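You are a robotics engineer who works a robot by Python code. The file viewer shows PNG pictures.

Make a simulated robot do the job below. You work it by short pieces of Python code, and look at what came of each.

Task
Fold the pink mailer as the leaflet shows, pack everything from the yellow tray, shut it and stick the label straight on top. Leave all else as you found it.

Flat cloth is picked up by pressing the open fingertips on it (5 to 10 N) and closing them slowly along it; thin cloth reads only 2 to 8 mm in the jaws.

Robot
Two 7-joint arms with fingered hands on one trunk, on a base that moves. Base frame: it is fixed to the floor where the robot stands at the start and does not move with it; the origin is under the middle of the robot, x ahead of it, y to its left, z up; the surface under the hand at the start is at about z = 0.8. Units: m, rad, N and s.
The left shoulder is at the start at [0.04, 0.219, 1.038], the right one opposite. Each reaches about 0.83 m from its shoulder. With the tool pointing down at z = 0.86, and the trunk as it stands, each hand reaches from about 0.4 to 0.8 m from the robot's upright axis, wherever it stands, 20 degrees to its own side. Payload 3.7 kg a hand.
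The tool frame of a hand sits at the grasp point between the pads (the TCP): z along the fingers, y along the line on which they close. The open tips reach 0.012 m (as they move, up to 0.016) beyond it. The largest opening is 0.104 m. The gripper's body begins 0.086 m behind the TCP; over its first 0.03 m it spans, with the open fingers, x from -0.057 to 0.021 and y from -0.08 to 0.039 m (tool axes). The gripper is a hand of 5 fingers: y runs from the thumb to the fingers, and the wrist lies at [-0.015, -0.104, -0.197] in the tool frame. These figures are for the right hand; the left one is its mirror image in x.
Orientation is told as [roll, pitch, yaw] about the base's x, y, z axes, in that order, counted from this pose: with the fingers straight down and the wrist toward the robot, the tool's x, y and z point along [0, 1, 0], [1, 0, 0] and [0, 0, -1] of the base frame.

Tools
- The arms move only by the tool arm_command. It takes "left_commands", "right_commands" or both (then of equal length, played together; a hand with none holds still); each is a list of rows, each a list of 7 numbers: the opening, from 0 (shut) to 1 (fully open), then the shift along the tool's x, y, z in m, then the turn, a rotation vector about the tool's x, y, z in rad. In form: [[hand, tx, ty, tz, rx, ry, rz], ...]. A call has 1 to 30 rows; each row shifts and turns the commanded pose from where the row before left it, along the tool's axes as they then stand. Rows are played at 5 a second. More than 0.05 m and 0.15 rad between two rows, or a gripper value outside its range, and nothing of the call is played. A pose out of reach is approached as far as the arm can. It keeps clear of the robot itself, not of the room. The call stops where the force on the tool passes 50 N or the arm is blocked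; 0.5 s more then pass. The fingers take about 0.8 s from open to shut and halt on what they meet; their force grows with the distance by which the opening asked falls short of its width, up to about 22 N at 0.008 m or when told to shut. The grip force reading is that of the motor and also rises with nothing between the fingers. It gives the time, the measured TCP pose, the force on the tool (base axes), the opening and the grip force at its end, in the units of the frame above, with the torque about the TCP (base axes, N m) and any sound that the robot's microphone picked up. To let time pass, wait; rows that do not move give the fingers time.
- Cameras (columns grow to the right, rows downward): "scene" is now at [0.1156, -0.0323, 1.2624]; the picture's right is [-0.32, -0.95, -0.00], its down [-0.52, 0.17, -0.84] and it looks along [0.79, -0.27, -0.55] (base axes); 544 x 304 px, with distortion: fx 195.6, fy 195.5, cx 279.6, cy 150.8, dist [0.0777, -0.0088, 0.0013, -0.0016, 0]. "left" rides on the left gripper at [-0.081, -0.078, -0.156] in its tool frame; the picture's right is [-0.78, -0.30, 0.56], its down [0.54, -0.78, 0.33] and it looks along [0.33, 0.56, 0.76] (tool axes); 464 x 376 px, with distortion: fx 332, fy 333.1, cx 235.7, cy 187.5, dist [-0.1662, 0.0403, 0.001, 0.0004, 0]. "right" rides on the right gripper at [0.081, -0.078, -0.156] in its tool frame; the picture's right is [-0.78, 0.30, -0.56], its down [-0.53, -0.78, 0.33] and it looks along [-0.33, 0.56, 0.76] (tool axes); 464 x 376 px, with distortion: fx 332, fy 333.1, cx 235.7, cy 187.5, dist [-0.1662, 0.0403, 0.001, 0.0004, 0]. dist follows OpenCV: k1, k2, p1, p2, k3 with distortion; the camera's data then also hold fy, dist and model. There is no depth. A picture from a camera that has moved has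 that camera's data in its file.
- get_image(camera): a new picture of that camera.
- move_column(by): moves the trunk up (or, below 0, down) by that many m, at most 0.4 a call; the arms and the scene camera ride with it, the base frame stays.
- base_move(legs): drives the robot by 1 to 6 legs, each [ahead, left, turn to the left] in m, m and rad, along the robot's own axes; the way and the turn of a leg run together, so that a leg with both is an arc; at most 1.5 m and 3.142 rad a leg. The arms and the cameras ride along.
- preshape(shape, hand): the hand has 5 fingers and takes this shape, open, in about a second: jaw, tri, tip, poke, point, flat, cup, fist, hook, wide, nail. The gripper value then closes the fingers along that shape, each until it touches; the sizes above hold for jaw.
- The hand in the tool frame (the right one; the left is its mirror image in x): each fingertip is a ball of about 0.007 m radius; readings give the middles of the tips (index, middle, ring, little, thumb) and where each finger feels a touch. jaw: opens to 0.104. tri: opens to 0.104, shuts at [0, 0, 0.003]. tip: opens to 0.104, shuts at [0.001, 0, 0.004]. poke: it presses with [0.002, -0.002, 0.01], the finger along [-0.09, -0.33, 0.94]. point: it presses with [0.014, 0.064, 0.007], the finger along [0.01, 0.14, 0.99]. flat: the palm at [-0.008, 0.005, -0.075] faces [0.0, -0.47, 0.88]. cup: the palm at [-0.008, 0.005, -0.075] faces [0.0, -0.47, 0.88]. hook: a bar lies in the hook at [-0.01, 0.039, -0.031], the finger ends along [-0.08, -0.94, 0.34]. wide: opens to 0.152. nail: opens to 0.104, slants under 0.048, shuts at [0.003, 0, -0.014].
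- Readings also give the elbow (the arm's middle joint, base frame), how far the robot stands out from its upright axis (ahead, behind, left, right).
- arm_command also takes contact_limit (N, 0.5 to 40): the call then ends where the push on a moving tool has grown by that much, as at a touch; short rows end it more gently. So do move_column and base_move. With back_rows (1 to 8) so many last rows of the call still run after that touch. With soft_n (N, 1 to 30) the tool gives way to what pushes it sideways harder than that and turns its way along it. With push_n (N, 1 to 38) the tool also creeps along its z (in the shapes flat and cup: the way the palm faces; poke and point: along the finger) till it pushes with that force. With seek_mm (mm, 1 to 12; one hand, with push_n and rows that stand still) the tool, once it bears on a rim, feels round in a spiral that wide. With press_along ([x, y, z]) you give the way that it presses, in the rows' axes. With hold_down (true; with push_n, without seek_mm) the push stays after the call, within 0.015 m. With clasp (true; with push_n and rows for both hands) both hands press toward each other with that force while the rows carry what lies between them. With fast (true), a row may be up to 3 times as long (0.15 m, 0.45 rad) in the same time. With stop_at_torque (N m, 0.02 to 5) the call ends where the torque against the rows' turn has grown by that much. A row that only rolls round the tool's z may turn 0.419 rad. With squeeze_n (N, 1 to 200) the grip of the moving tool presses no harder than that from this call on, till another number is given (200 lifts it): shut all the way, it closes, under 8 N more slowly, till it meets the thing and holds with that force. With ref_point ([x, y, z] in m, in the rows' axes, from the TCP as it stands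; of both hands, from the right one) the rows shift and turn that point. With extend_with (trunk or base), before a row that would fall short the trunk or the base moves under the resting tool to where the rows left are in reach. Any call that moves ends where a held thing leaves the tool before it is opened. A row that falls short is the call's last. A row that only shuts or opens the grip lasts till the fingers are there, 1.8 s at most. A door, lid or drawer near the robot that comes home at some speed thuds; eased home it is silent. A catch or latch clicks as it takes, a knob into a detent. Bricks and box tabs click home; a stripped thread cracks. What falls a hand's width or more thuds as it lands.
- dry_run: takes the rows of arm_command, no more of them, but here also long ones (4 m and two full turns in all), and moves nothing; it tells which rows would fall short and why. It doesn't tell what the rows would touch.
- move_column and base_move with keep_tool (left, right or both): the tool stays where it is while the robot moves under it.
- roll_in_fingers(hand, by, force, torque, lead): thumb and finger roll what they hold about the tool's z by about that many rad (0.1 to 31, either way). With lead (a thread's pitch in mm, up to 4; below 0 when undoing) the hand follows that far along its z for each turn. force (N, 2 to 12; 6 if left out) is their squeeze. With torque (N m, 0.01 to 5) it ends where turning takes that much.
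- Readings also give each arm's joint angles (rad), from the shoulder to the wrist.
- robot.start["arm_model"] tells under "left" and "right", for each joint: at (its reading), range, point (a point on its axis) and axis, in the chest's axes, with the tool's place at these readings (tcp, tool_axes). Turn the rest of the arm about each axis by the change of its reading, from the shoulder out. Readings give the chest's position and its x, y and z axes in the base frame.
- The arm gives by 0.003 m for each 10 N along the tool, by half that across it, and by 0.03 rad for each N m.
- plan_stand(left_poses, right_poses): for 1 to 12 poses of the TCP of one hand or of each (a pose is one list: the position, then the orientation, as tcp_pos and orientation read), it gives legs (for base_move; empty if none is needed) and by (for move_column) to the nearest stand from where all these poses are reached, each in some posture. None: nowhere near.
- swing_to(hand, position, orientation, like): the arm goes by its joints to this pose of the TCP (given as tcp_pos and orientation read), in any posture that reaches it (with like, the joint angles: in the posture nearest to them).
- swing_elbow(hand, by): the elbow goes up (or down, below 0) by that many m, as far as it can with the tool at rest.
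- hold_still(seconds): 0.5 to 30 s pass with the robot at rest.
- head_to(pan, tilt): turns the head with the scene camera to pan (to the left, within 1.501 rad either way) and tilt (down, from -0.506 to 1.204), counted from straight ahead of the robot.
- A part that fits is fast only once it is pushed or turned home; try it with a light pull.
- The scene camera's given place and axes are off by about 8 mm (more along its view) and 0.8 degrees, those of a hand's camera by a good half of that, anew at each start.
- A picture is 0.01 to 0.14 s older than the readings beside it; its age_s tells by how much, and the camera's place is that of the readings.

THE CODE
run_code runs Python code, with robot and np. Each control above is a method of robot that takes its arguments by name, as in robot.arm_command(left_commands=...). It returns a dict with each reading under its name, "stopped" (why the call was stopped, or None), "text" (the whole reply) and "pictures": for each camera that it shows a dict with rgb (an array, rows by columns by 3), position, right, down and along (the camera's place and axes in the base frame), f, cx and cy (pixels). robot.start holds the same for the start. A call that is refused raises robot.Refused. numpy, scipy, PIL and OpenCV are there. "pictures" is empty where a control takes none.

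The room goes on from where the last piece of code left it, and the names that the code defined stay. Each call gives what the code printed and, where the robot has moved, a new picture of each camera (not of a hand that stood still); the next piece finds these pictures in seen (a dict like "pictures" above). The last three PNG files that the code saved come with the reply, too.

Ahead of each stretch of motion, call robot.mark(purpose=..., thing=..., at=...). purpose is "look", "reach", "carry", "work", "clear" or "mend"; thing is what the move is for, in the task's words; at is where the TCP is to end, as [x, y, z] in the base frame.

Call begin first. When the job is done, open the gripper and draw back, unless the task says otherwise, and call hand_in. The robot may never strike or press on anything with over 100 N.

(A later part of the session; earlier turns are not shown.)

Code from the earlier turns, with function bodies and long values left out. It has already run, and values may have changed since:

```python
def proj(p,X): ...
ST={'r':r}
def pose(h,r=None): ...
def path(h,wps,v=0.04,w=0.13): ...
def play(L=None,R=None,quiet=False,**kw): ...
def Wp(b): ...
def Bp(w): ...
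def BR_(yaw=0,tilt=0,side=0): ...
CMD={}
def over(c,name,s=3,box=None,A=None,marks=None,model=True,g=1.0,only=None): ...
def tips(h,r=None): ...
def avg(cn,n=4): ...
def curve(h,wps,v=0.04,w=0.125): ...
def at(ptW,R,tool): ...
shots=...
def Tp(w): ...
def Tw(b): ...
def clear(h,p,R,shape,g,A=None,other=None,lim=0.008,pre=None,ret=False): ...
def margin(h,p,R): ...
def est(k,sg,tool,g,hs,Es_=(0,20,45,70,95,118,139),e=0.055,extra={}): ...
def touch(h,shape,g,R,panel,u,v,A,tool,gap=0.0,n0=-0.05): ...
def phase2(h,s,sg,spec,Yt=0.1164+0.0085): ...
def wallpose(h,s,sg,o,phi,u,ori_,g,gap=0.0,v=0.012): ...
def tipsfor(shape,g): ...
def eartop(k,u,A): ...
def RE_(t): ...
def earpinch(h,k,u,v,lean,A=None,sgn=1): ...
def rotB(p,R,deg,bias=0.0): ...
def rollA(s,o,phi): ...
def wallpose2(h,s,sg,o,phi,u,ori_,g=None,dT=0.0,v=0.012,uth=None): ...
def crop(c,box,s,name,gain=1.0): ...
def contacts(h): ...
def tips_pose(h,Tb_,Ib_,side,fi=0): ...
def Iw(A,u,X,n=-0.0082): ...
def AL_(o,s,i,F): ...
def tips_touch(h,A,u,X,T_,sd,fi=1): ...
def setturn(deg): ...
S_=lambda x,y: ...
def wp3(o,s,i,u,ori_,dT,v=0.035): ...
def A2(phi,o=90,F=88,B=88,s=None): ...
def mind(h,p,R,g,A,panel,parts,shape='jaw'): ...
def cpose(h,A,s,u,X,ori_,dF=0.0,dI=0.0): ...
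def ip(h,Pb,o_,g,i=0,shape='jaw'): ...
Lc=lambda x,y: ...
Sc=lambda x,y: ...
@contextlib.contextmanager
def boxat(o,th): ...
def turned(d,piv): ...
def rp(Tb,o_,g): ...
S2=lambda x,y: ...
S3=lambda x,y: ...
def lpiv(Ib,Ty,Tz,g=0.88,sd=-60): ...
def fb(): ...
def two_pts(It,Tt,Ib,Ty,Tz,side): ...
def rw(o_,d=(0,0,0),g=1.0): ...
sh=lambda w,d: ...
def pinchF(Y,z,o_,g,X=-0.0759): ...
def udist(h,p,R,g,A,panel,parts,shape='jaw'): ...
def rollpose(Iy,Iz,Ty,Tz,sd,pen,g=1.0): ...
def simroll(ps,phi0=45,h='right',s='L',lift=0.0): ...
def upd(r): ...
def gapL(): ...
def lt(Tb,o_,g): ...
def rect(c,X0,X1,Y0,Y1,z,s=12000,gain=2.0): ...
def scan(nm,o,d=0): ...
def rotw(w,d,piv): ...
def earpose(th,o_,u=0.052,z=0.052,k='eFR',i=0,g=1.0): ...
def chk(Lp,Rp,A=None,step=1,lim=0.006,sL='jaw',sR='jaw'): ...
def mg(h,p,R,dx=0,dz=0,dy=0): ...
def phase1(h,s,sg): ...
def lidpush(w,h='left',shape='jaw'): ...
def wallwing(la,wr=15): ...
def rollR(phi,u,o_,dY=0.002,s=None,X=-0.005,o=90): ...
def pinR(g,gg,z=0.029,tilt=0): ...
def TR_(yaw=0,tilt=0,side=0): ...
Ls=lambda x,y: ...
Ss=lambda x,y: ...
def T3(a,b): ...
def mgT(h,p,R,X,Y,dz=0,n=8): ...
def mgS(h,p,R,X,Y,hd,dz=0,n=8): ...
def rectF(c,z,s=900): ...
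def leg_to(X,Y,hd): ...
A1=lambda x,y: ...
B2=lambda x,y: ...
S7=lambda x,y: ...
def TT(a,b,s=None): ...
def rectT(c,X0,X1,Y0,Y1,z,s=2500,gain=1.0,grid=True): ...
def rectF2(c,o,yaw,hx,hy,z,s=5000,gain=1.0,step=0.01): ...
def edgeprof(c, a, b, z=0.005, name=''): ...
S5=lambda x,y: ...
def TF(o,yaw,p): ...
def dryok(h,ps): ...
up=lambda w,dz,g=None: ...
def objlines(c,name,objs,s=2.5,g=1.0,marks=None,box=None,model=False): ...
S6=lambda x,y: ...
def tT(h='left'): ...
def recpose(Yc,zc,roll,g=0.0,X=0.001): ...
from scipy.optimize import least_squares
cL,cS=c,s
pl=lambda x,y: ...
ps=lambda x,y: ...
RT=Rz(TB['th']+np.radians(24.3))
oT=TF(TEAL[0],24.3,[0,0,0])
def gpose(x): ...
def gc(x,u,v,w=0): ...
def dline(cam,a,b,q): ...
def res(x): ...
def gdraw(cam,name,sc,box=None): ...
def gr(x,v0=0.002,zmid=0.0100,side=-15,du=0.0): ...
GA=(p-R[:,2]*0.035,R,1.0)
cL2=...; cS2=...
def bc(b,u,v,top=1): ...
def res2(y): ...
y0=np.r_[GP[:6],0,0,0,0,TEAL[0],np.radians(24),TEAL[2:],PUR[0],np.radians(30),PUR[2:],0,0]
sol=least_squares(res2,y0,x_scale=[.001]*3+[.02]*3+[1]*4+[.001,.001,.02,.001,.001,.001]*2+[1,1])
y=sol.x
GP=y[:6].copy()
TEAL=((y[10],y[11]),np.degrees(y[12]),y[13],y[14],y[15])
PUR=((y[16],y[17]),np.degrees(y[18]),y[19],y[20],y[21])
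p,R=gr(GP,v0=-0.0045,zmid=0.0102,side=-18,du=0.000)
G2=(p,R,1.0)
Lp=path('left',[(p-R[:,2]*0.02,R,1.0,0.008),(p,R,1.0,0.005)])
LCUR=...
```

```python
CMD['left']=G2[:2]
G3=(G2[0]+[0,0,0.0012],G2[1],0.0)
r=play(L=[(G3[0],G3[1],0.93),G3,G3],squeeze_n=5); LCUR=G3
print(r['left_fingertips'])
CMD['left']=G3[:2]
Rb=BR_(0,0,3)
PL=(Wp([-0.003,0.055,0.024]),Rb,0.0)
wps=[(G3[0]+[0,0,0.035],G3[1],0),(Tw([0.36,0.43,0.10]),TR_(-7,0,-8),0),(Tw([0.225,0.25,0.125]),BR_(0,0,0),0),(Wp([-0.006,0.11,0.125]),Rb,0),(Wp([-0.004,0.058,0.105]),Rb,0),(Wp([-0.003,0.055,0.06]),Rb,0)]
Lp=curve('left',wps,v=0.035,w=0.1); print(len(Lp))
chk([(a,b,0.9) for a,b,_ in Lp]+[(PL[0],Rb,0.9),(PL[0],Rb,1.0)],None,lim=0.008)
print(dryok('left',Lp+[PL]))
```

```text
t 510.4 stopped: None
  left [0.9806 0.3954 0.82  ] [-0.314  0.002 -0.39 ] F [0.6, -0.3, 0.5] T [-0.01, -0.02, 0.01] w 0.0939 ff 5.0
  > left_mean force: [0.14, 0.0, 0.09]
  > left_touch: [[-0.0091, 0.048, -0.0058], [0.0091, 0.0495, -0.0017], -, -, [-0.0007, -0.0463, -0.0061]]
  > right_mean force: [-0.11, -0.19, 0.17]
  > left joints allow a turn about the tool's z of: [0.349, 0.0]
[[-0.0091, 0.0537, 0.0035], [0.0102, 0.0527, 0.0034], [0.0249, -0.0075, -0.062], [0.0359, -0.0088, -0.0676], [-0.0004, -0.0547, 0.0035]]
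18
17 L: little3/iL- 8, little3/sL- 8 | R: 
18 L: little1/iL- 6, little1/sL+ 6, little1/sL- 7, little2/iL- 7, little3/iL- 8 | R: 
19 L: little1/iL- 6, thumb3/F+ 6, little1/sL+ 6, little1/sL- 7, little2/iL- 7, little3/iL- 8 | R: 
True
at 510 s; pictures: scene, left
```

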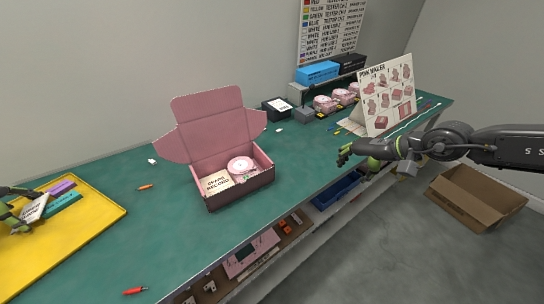

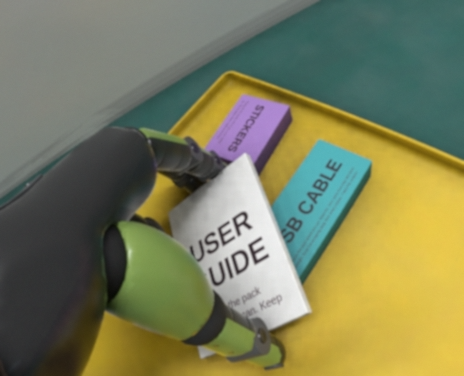

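```python
CMD['left']=G3[:2]
Rb=BR_(0,0,7)
PL=(Wp([-0.002,0.054,0.0205]),Rb,0.0)
wps=[(G3[0]+[0,0,0.035],G3[1],0),(Tw([0.36,0.43,0.10]),TR_(-7,0,-8),0),(Tw([0.225,0.25,0.125]),BR_(0,0,2),0),(Wp([-0.006,0.11,0.125]),Rb,0),(Wp([-0.004,0.057,0.105]),Rb,0),(Wp([-0.002,0.054,0.06]),Rb,0),(PL[0]+[0,0,0.012],Rb,0)]
Lp=curve('left',wps,v=0.035,w=0.1)
if dryok('left',Lp+[PL]):
    robot.mark(purpose='carry',thing='user guide',at=PL[0].tolist())
    r=play(L=Lp); LCUR=Lp[-1]
    if not r['stopped']:
        CMD['left']=LCUR[:2]
        r=play(L=path('left',[PL],v=0.005),contact_limit=3); LCUR=PL
    print(Bp(tips('left')).round(4))
    shots(box=(170,120,310,230),cams=('scene','left'),model=False)
```

```text
off left [-0.0008  0.0029  0.0009] 0.008
t 515.3 stopped: None
  left [0.6624 0.0172 0.8353] [ 0.117 -0.001 -0.321] F [0.5, -0.3, 0.7] T [0.02, -0.01, 0.0] w 0.0947 ff 4.4
  > left_touch: [[-0.0093, 0.0476, -0.0046], [0.0092, 0.049, 0.0], -, -, [-0.0006, -0.047, -0.005]]
  > left joints allow a turn about the tool's z of: [3.142, -2.094]
  off left [-0.0017  0.0026  0.0018] 0.008
t 516.3 stopped: None
  left [0.6615 0.0169 0.8242] [ 0.117 -0.001 -0.321] F [0.4, 1.0, -0.8] T [0.01, -0.02, 0.01] w 0.0947 ff 4.9
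  > left_touch: [[-0.0087, 0.0481, -0.0049], [0.009, 0.0485, -0.0006], -, -, [-0.001, -0.0475, -0.0048]]
  > left joints allow a turn about the tool's z of: [3.142, -2.094]
[[ 0.0499  0.0486  0.0175]
 [ 0.0484  0.0661  0.0201]
 [-0.0094  0.0728  0.0885]
 [-0.0102  0.0844  0.0964]
 [-0.0591  0.0563  0.0187]]
at 516 s; pictures: scene, left, a.png, b.png
```

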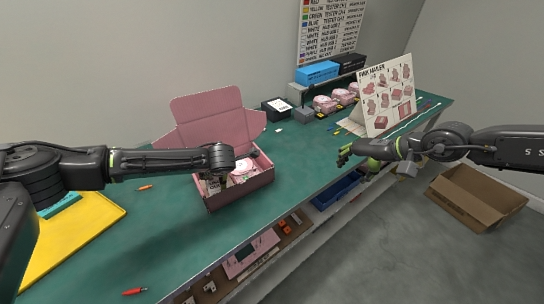

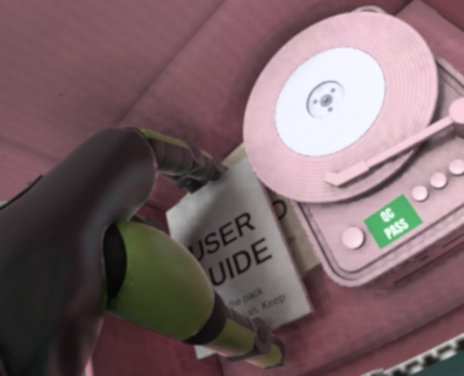

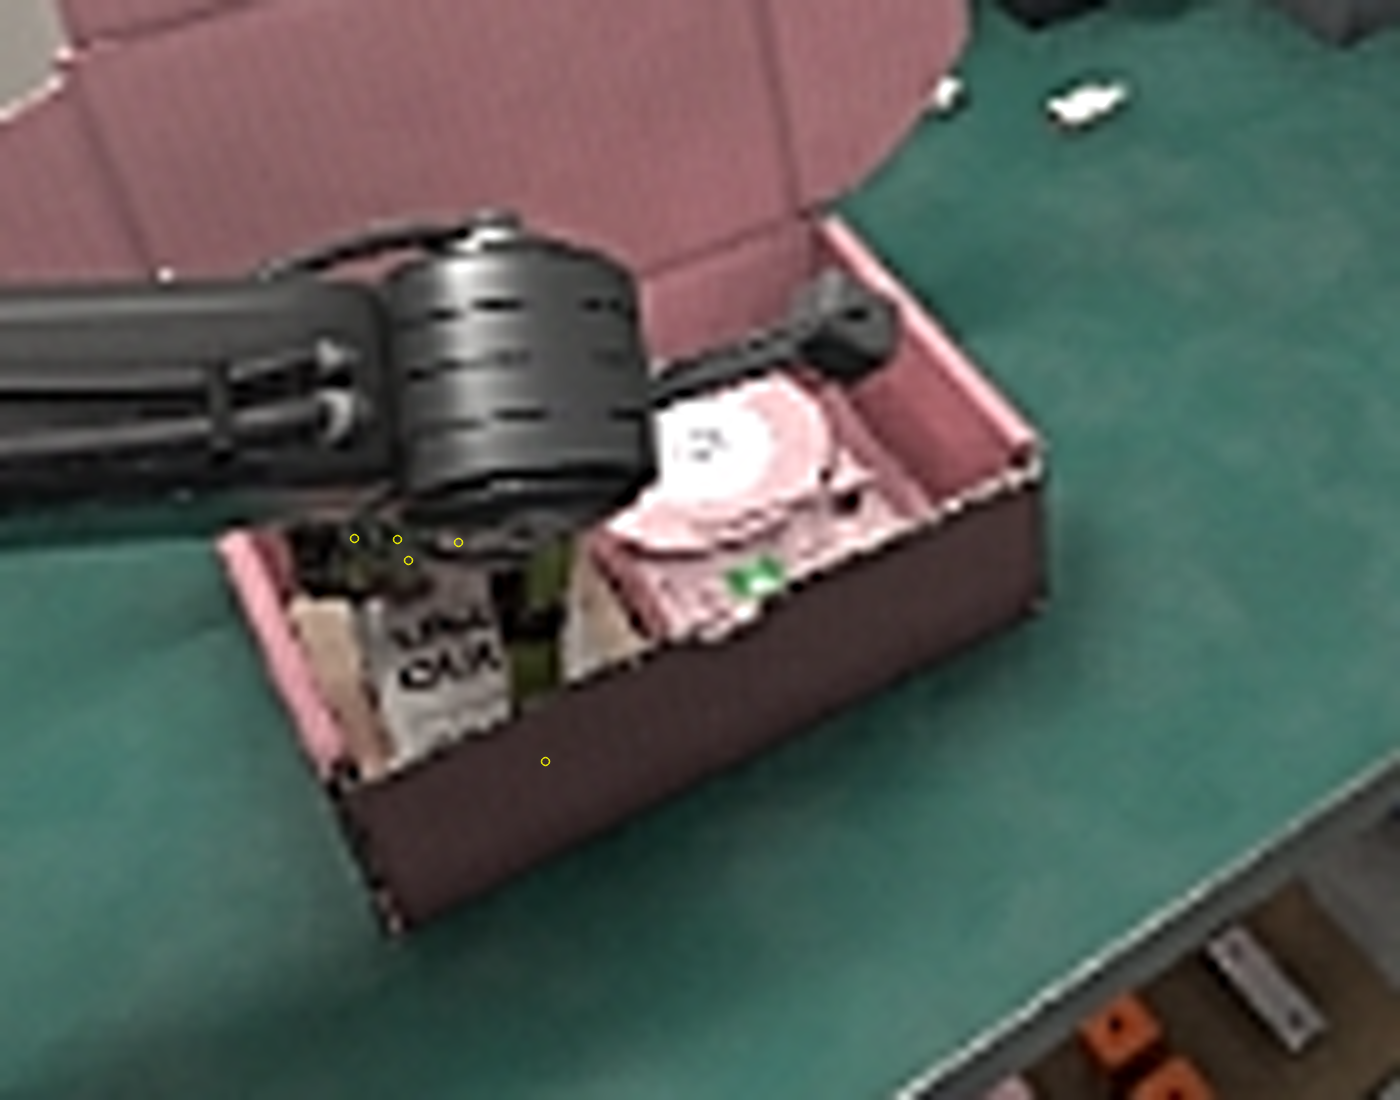

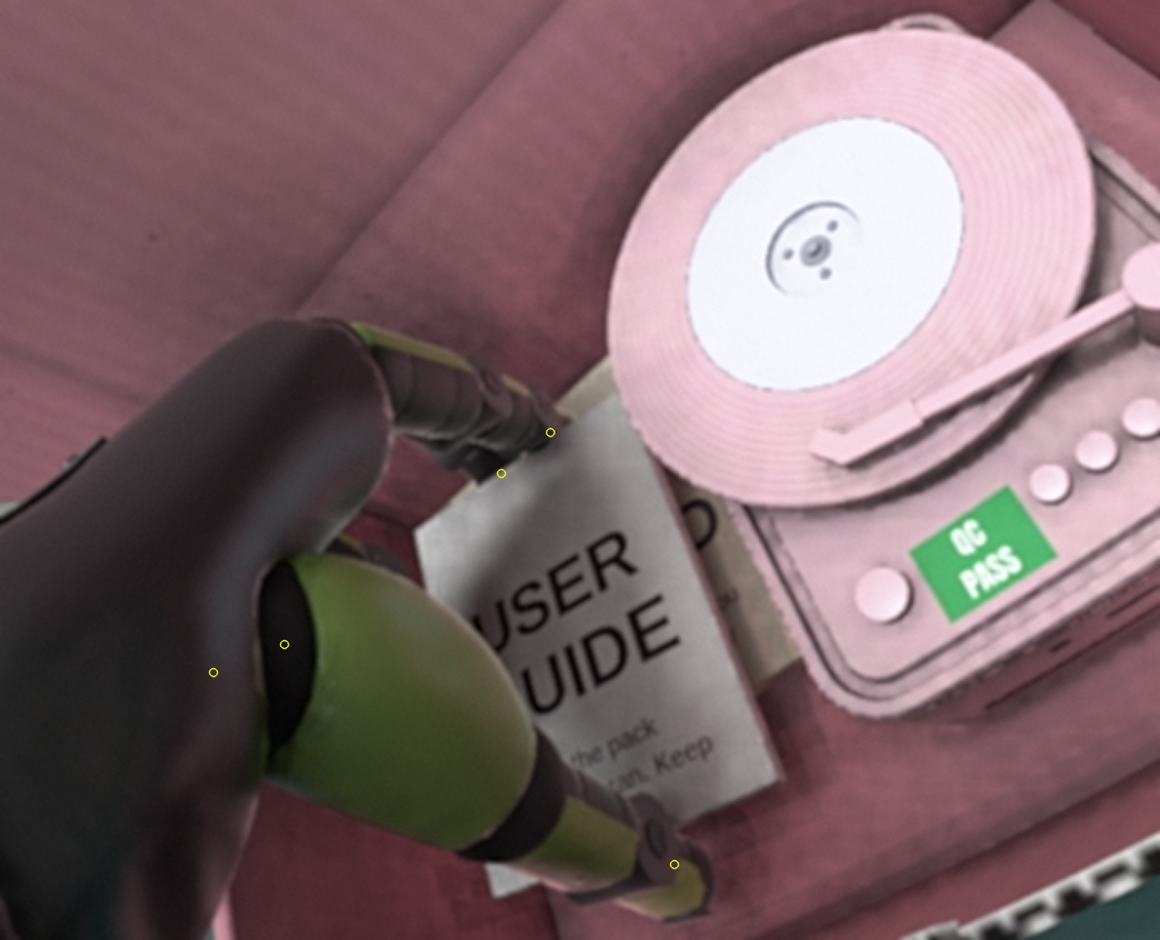

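```python
CMD['left']=PL[:2]
P2=(Wp([0.001,0.053,0.0175]),Rb,0.0)
r=play(L=[P2],quiet=True); CMD['left']=P2[:2]
robot.mark(purpose='clear',thing='user guide',at=Wp([-0.004,0.056,0.12]).tolist())
r=play(L=[(P2[0],Rb,0.96),(P2[0],Rb,1.0),(P2[0]+[0,0,0.004],Rb,1.0)]); LCUR=(P2[0]+[0,0,0.004],Rb,1.0)
Rt=TR_(TEAL[1],0,0); TG=(TF(TEAL[0],TEAL[1],[0,0,0.0165]),Rt,0.48)
CMD['left']=LCUR[:2]
wps=[(Wp([-0.001,0.054,0.06]),Rb,0.9),(Wp([-0.005,0.06,0.11]),BR_(0,0,4),0.7),(Wp([-0.008,0.13,0.125]),BR_(4,0,0),0.55),(Tw([0.25,0.29,0.12]),TR_(10),0.48),(Tw([0.40,0.45,0.08]),Rt,0.48),(TG[0]+[0,0,0.035],Rt,0.48)]
Lp=curve('left',wps,v=0.04,w=0.12); chk(Lp,None,lim=0.006)
c=avg('left',2); over(c,'a.png',2,model=False)
if not r.get('left_touch') and dryok('left',Lp+[TG]):
    robot.mark(purpose='reach',thing='USB cable box from the yellow tray',at=TG[0].tolist())
    r=play(L=Lp); LCUR=Lp[-1]
    c=avg('left',2); objlines(c,'b.png',[TEAL,PUR],marks=list(tips('left'))); print(r['left_fingertips'])
    s=avg('scene',3); over(s,'c.png',9,(170,120,310,230),model=False)
```

```text
off left [-0.0033  0.0014  0.0019] 0.006
t 523.7 stopped: None
  left [0.6624 0.0139 0.8253] [ 0.118 -0.001 -0.319] F [-0.2, 0.2, 1.0] T [0.04, 0.01, 0.01] w 0.0996 ff 0.2
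  > left joints allow a turn about the tool's z of: [2.967, -1.92]
t 527.3 stopped: None
  left [0.97   0.3483 0.8538] [0.001 0.003 0.186] F [0.9, 0.5, -0.5] T [0.04, -0.02, 0.02] w 0.0498 ff 0.1
  > left joints allow a turn about the tool's z of: [1.396, -1.222]
[[-0.008, 0.0322, 0.0039], [0.0088, 0.0314, 0.0039], [0.0249, -0.0065, -0.0553], [0.0379, -0.0079, -0.0615], [0.0003, -0.0321, 0.0034]]
at 527 s; pictures: scene, left, a.png, b.png, c.png
```

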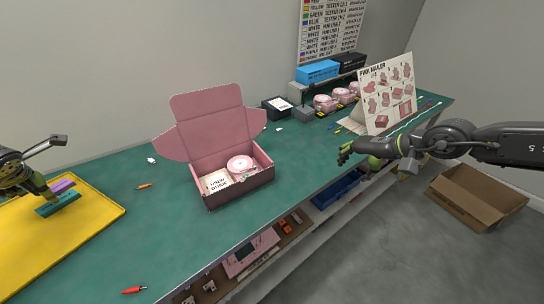

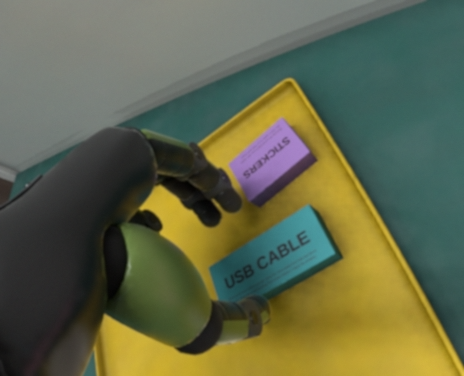

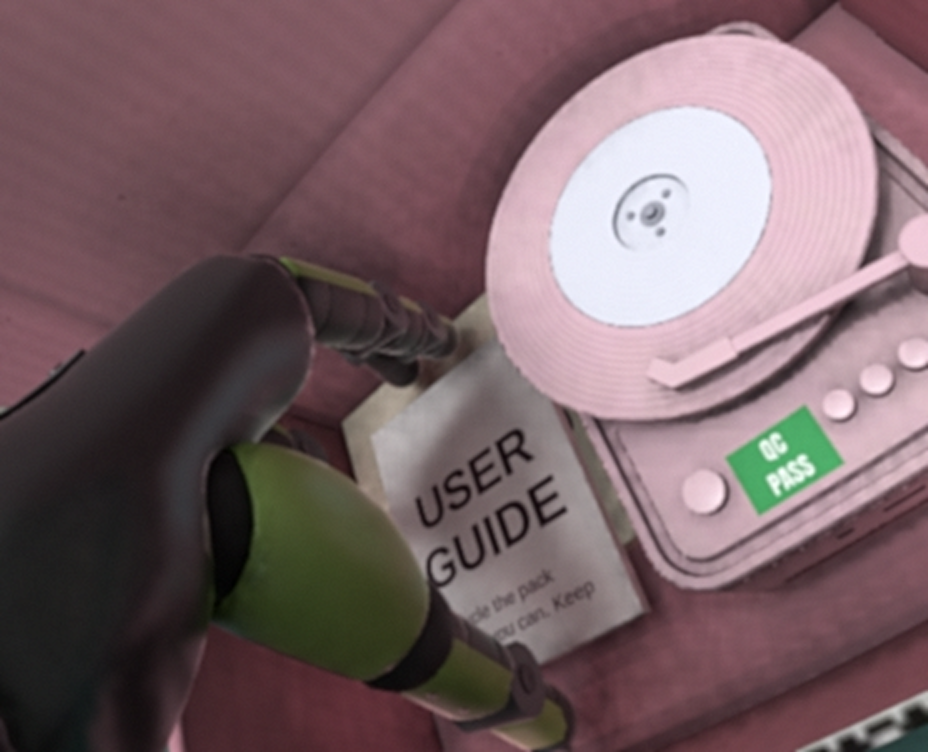

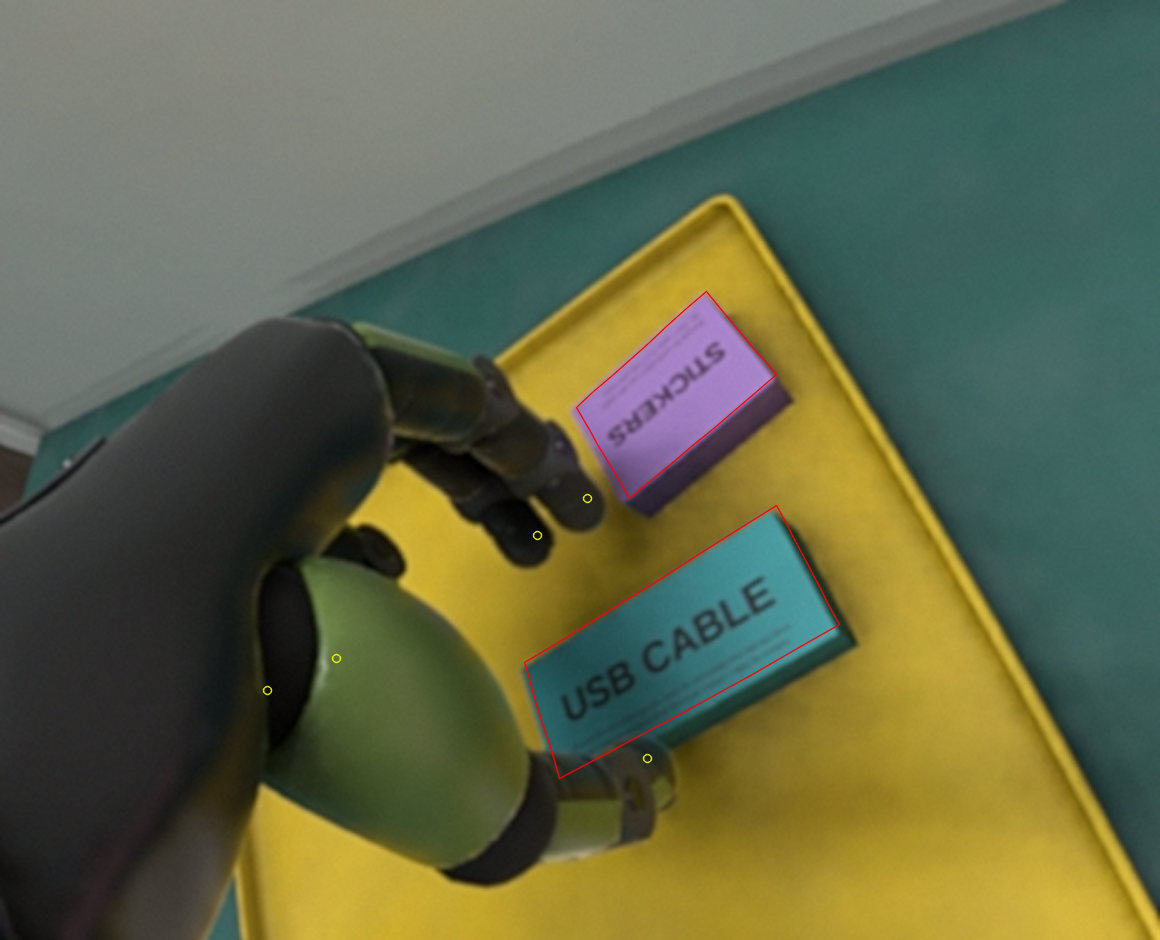

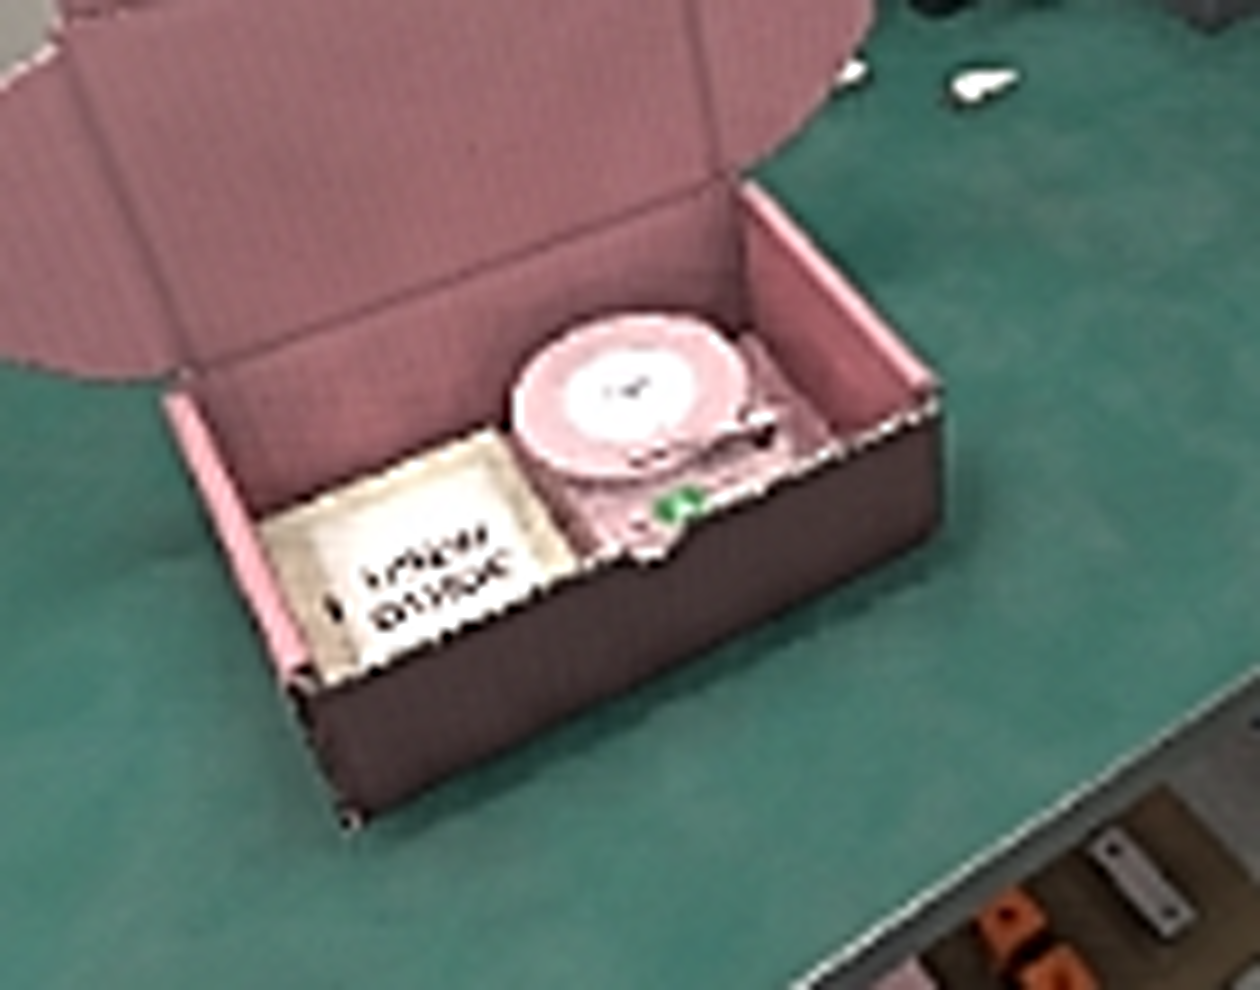

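```python
CMD['left']=LCUR[:2]
r=play(L=path('left',[(TG[0]+[0,0,0.012],Rt,0.48,0.012),(TG[0],Rt,0.48,0.005)]),contact_limit=4)
if not r['stopped']:
    CMD['left']=TG[:2]
    TC=(TG[0],Rt,0.0)
    r=play(L=[(TG[0],Rt,0.3),TC],squeeze_n=7); LCUR=TC
    print(r['left_fingertips'])
    CMD['left']=TG[:2]
    Rb=BR_(0,0,0); TP=(Wp([-0.020,0.053,0.0245]),Rb,0.0)
    wps=[(TG[0]+[0,0,0.03],Rt,0),(Tw([0.36,0.40,0.10]),TR_(16),0),(Tw([0.225,0.25,0.125]),BR_(4,0,0),0),(Wp([-0.018,0.11,0.125]),Rb,0),(Wp([-0.02,0.057,0.11]),Rb,0),(Wp([-0.02,0.054,0.075]),Rb,0),(TP[0]+[0,0,0.014],Rb,0)]
    Lp=curve('left',wps,v=0.035,w=0.1); chk([(a,b,0.34) for a,b,_ in Lp]+[(TP[0],Rb,0.5)],None,lim=0.008); print(dryok('left',Lp+[TP]))
    c=avg('left',2); objlines(c,'b.png',[TEAL,PUR],marks=list(tips('left')))
```

```text
t 530.0 stopped: None
  left [0.9686 0.3482 0.8195] [0.001 0.003 0.184] F [0.2, -0.2, 0.2] T [-0.01, 0.04, -0.03] w 0.0498 ff 0.1
  > left joints allow a turn about the tool's z of: [0.698, -1.222]
t 531.5 stopped: None
  left [0.9682 0.3483 0.8199] [0.001 0.003 0.186] F [-0.7, -0.6, 0.6] T [0.0, 0.0, 0.0] w 0.0333 ff 6.8
  > left_mean force: [-0.06, 0.01, 0.06]
  > left_touch: [[-0.0092, 0.0175, 0.0041], [0.0092, 0.0178, 0.004], -, -, [0.0002, -0.0181, 0.0032]]
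  > right_mean force: [0.03, -0.12, 0.04]
  > left joints allow a turn about the tool's z of: [0.698, -1.222]
[[-0.0093, 0.0234, 0.0037], [0.0091, 0.0235, 0.004], [0.0246, -0.0068, -0.0607], [0.036, -0.0077, -0.0663], [-0.0001, -0.0239, 0.0038]]
16 L: little3/iL- 8, little3/sL- 8 | R: 
17 L: little1/iL- 6, little1/sL- 6, little2/iL- 7, little2/sL+ 7, little2/sL- 7 | R: 
18 L: little1/iL- 5, little1/sL- 5, little1/sL+ 6, little2/iL- 6 | R: 
True
at 532 s; pictures: scene, left, b.png
```

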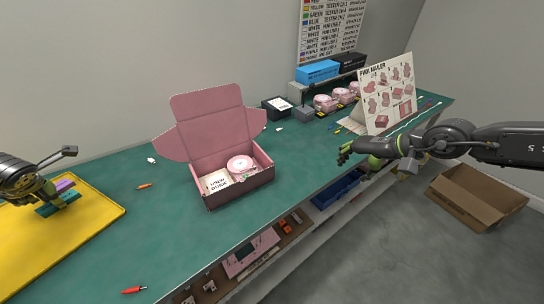

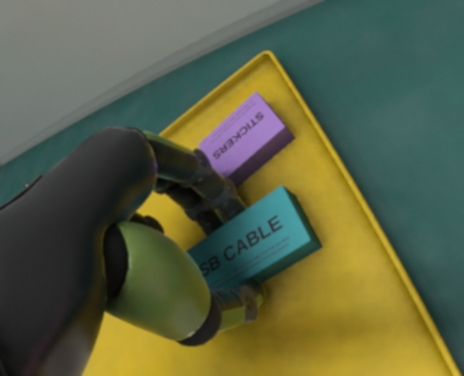

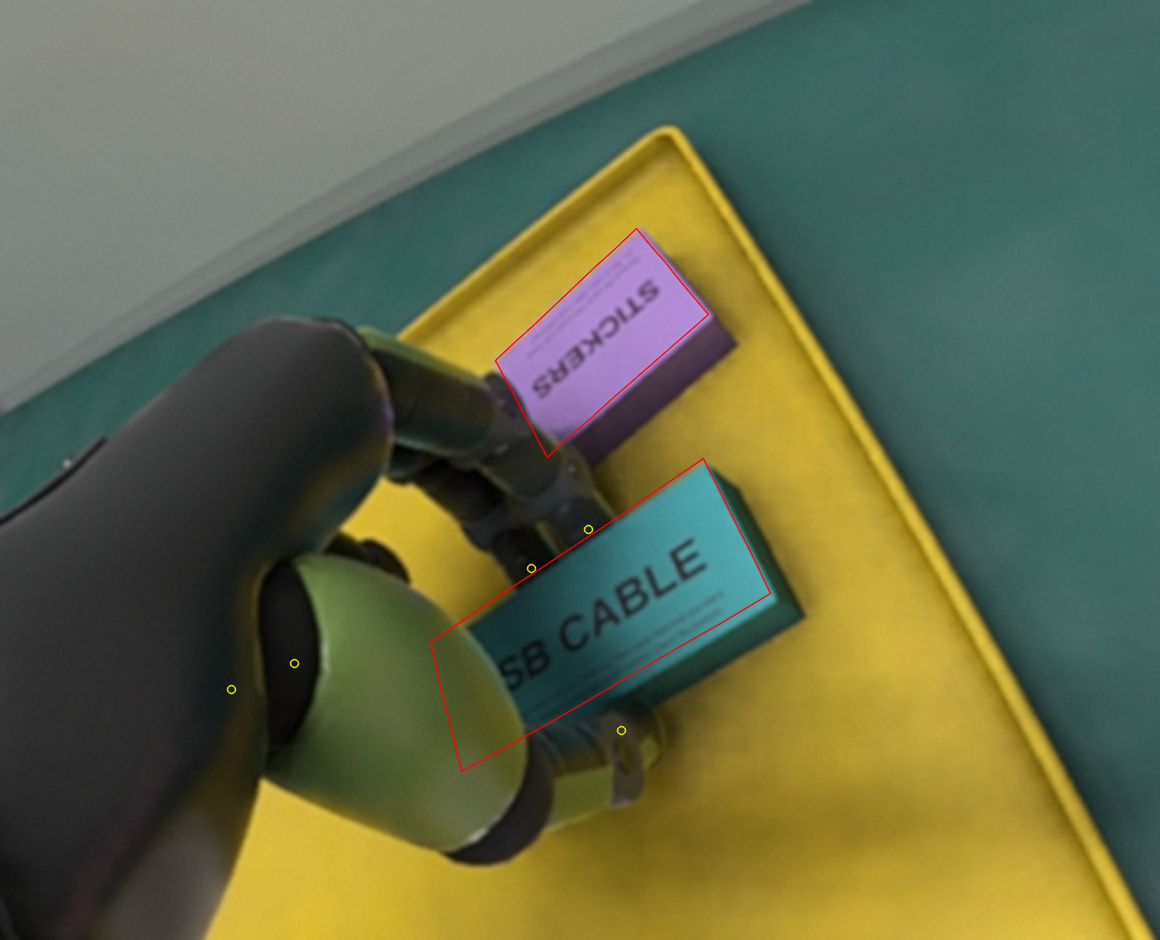

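```python
CMD['left']=TG[:2]
TP=(Wp([-0.020,0.052,0.0228]),Rb,0.0)
robot.mark(purpose='carry',thing='USB cable box',at=TP[0].tolist())
r=play(L=Lp); LCUR=Lp[-1]
if not r['stopped']:
    CMD['left']=LCUR[:2]
    r=play(L=path('left',[TP],v=0.005),contact_limit=2.5); LCUR=TP
print(Bp(pose('left')[0]))
shots(box=(170,120,310,230),cams=('scene','left'),model=False)
```

```text
t 536.4 stopped: None
  left [0.6435 0.0197 0.8418] [-0.002  0.    -0.322] F [-0.1, -0.5, -0.6] T [-0.02, 0.01, -0.01] w 0.0331 ff 6.8
  > left_touch: [[-0.0091, 0.0183, 0.0041], [0.009, 0.0171, 0.0048], -, -, [-0.0008, -0.0182, 0.0032]]
  > left joints allow a turn about the tool's z of: [1.222, -1.571]
  off left [-0.0022  0.0008  0.0047] 0.008
t 537.9 stopped: stopped in row 4 (left hand): the force on the tool changed by as much as was asked; the commanded pose now lies on the row's line, as far along as the tool got
  left [0.6433 0.0188 0.8294] [-0.002  0.    -0.322] F [-0.5, 0.2, 1.4] T [0.02, 0.0, 0.0] w 0.0331 ff 7.2
  > left_touch: [[-0.0089, 0.0179, 0.0039], [0.0092, 0.0168, 0.0038], -, -, [0.0, -0.0177, 0.0025]]
  > left joints allow a turn about the tool's z of: [1.222, -1.571]
  > stopped in row 4 (left hand): the force on the tool changed by as much as was asked; the commanded pose now lies on the row's line, as far along as the tool got
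[-0.0223  0.0521  0.0275]
at 538 s; pictures: scene, left, a.png, b.png
```

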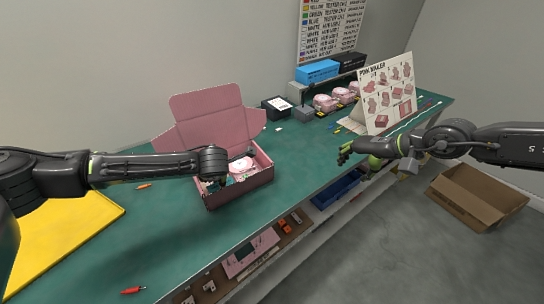

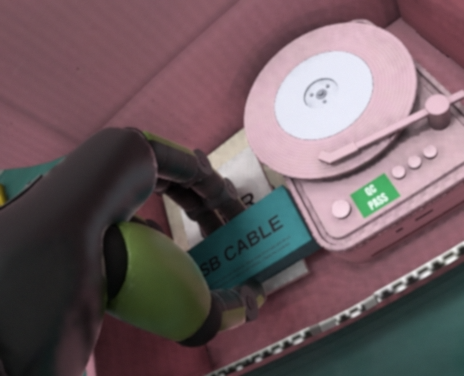

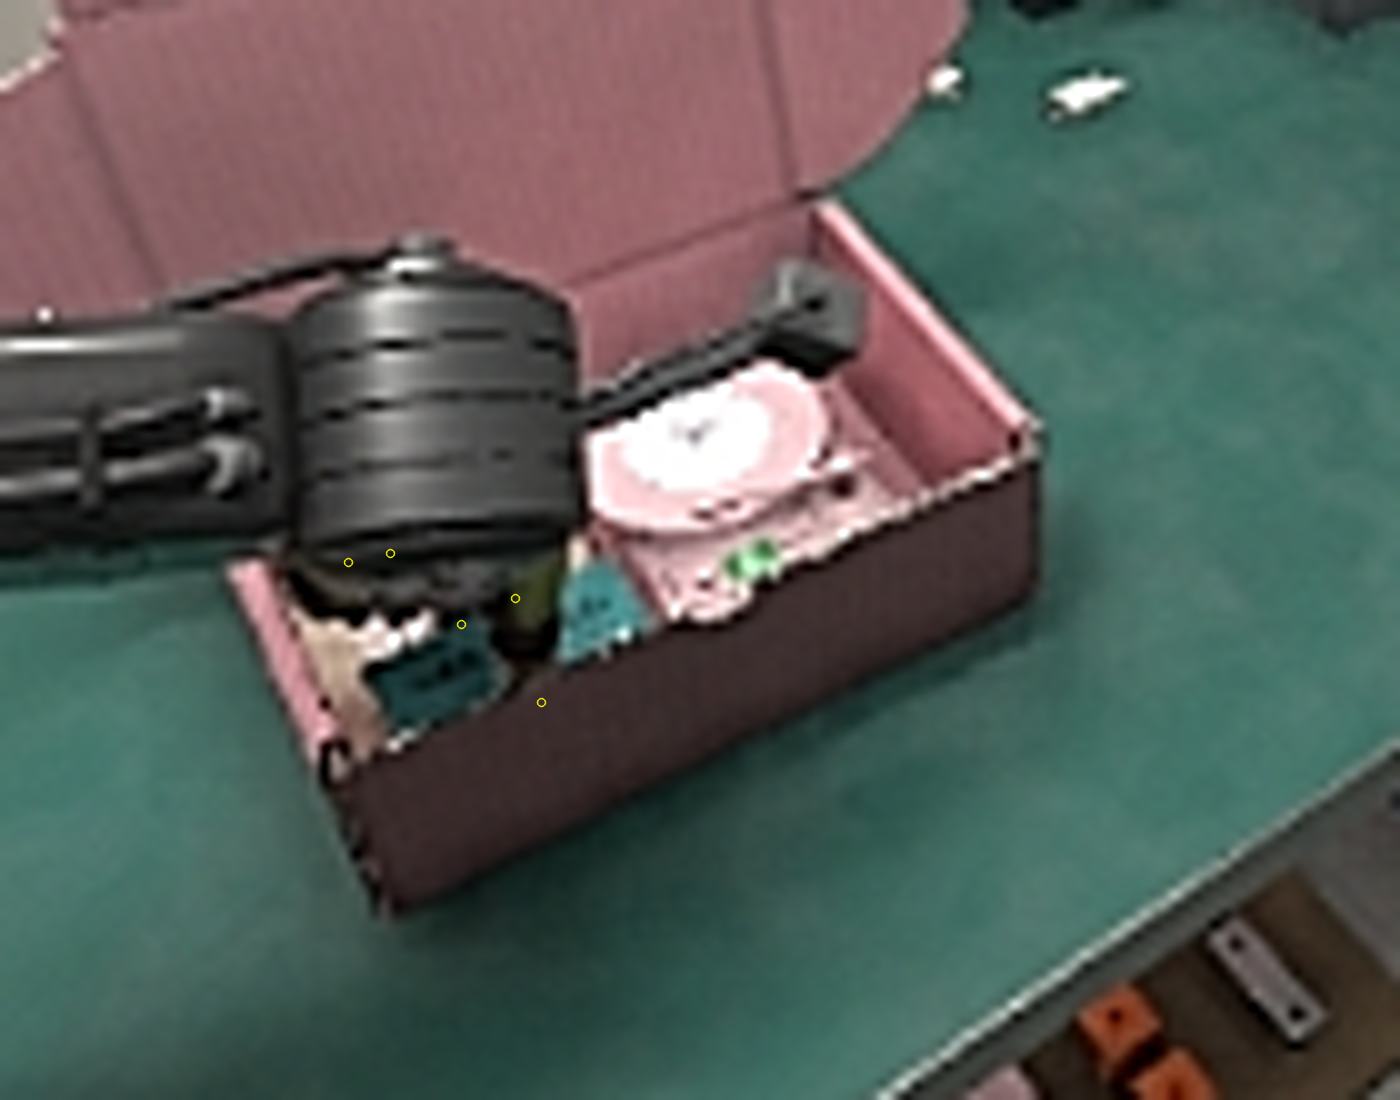

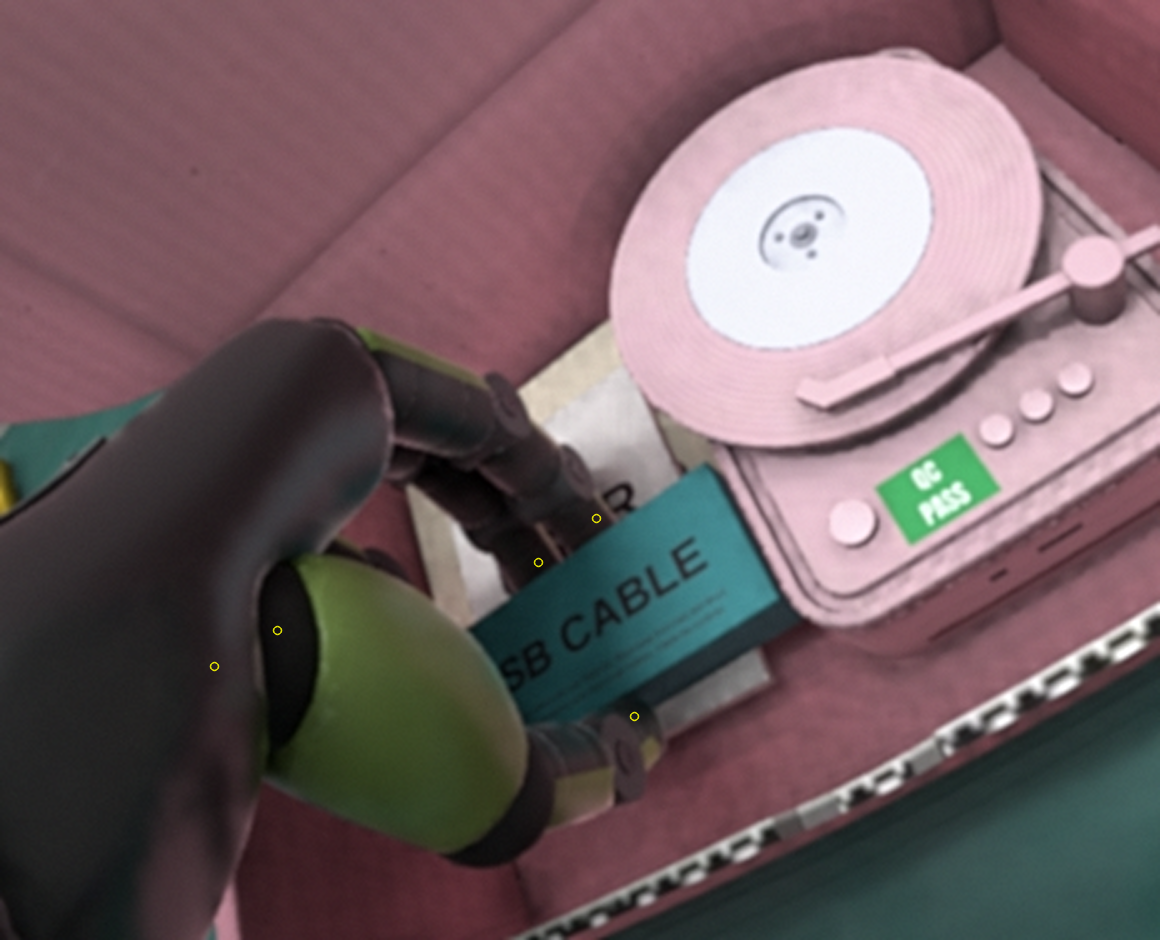

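```python
p0,R0_=pose('left'); CMD['left']=None
Rp_=TR_(PUR[1],0,0); PG=(TF(PUR[0],PUR[1],[0,0,0.0155]),Rp_,0.53)
wps=[(Wp([-0.020,0.052,0.06]),BR_(0,0,0),0.48),(Wp([-0.018,0.058,0.11]),BR_(0,0,0),0.5),(Wp([-0.016,0.13,0.125]),BR_(4,0,0),0.53),(Tw([0.26,0.29,0.12]),TR_(14),0.53),(Tw([0.46,0.45,0.08]),Rp_,0.53),(PG[0]+[0,0,0.035],Rp_,0.53)]
robot.mark(purpose='clear',thing='USB cable box',at=Wp([-0.018,0.058,0.11]).tolist())
r=play(L=[(p0,R0_,0.40),(p0+[0,0,0.001],R0_,0.46)]); CMD['left']=(p0+[0,0,0.001],R0_)
Lp=curve('left',wps,v=0.04,w=0.12); chk(Lp,None,lim=0.004)
for tl in (0,8,12):
  for X in (0.03,0.034): print(tl,X,clear('left',Wp([X,0.052,0.027]),BR_(0,tl,0),'jaw',0.46,lim=0.006))
if not r.get('left_touch') and dryok('left',Lp+[PG]):
    robot.mark(purpose='reach',thing='stickers from the yellow tray',at=PG[0].tolist())
    r=play(L=Lp); LCUR=Lp[-1]
    c=avg('left',2); objlines(c,'b.png',[PUR],marks=list(tips('left'))); print(r['left_fingertips'])
    s=avg('scene',3); over(s,'c.png',9,(170,120,310,230),model=False)
```

```text
t 539.4 stopped: None
  left [0.6431 0.019  0.8297] [-0.001 -0.001 -0.321] F [-0.2, 0.0, 0.4] T [-0.03, -0.01, 0.01] w 0.0469 ff 0.1
  > left joints allow a turn about the tool's z of: [1.222, -1.571]
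0 0.03 little2/B+ -7, middle1/B+ -7, ring1/B+ -7, little3/B+ -6, middle2/B+ -6, ring2/B+ -6, index1/B+ -5, index2/B+ -4, little1/B+ -2, ring3/B+ -1, little1/lid+ -0, ring1/lid+ -0, middle1/lid+ -0, index3/B+ 0, little2/lid+ 1, index1/lid+ 1, middle3/B+ 2, little1/wL+ 6
0 0.034 index1/B+ -9, ring1/B- -9, middle1/B- -9, ring2/B+ -9, little2/B+ -9, middle1/B+ -9, ring1/B+ -8, index2/B+ -8, middle2/B+ -8, ring2/B- -8, middle2/B- -8, little2/B- -8, little3/B+ -7, little1/B+ -6, little3/B- -5, ring3/B+ -5, index3/B+ -4, middle1/lid+ -4, ring1/lid+ -4, little1/lid+ -4, little2/lid+ -3, index1/lid+ -2, middle3/B+ -2, little1/wL+ 4, middle1/lid- 5, little2/wL+ 5
8 0.03 little2/B+ -3, little3/B+ -2, middle1/B+ -1, ring1/B+ -0, middle2/B+ -0, index1/B+ 0, ring2/B+ 1, index2/B+ 1, ring3/B+ 2, index3/B+ 2, ring1/lid+ 4, middle3/B+ 5, middle1/lid+ 5, ring2/lid+ 5, little2/lid+ 6, little1/B+ 6, little1/lid+ 6, index1/lid+ 6
8 0.034 little2/B+ -7, little3/B+ -6, middle1/B+ -5, ring1/B+ -4, middle2/B+ -4, index1/B+ -4, ring2/B+ -3, index2/B+ -3, ring3/B+ -2, index3/B+ -2, ring1/lid+ 0, middle3/B+ 1, middle1/lid+ 1, little1/B+ 2, little1/lid+ 2, little2/lid+ 2, index1/lid+ 2, ring2/lid+ 3
12 0.03 little2/B+ -0, little3/B+ 1, middle1/B+ 2, ring2/B+ 2, index2/B+ 3, ring1/B+ 3, middle2/B+ 3, index1/B+ 3, ring3/B+ 3, index3/B+ 4, ring1/lid+ 5
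12 0.034 little2/B+ -4, little3/B+ -3, middle1/B+ -2, ring2/B+ -2, index2/B+ -1, ring1/B+ -1, middle2/B+ -1, index1/B+ -1, ring3/B+ -1, index3/B+ -0, ring1/lid+ 2, middle3/B+ 2, middle1/lid+ 3, ring2/lid+ 3, little2/lid+ 4, index1/lid+ 4, middle2/lid+ 5, little1/lid+ 6, little1/B+ 6
  off left [-0.0017  0.0019  0.0022] 0.003
t 544.0 stopped: None
  left [1.0411 0.3328 0.8546] [-0.003  0.     0.313] F [0.5, -0.7, -0.2] T [0.03, 0.0, 0.0] w 0.0545 ff 0.0
  > left joints allow a turn about the tool's z of: [0.873, -0.349]
[[-0.0094, 0.0355, 0.0038], [0.0091, 0.0359, 0.0043], [0.0247, -0.0072, -0.0545], [0.0364, -0.0092, -0.0618], [0.0003, -0.0348, 0.0031]]
at 544 s; pictures: scene, left, b.png, c.png
```

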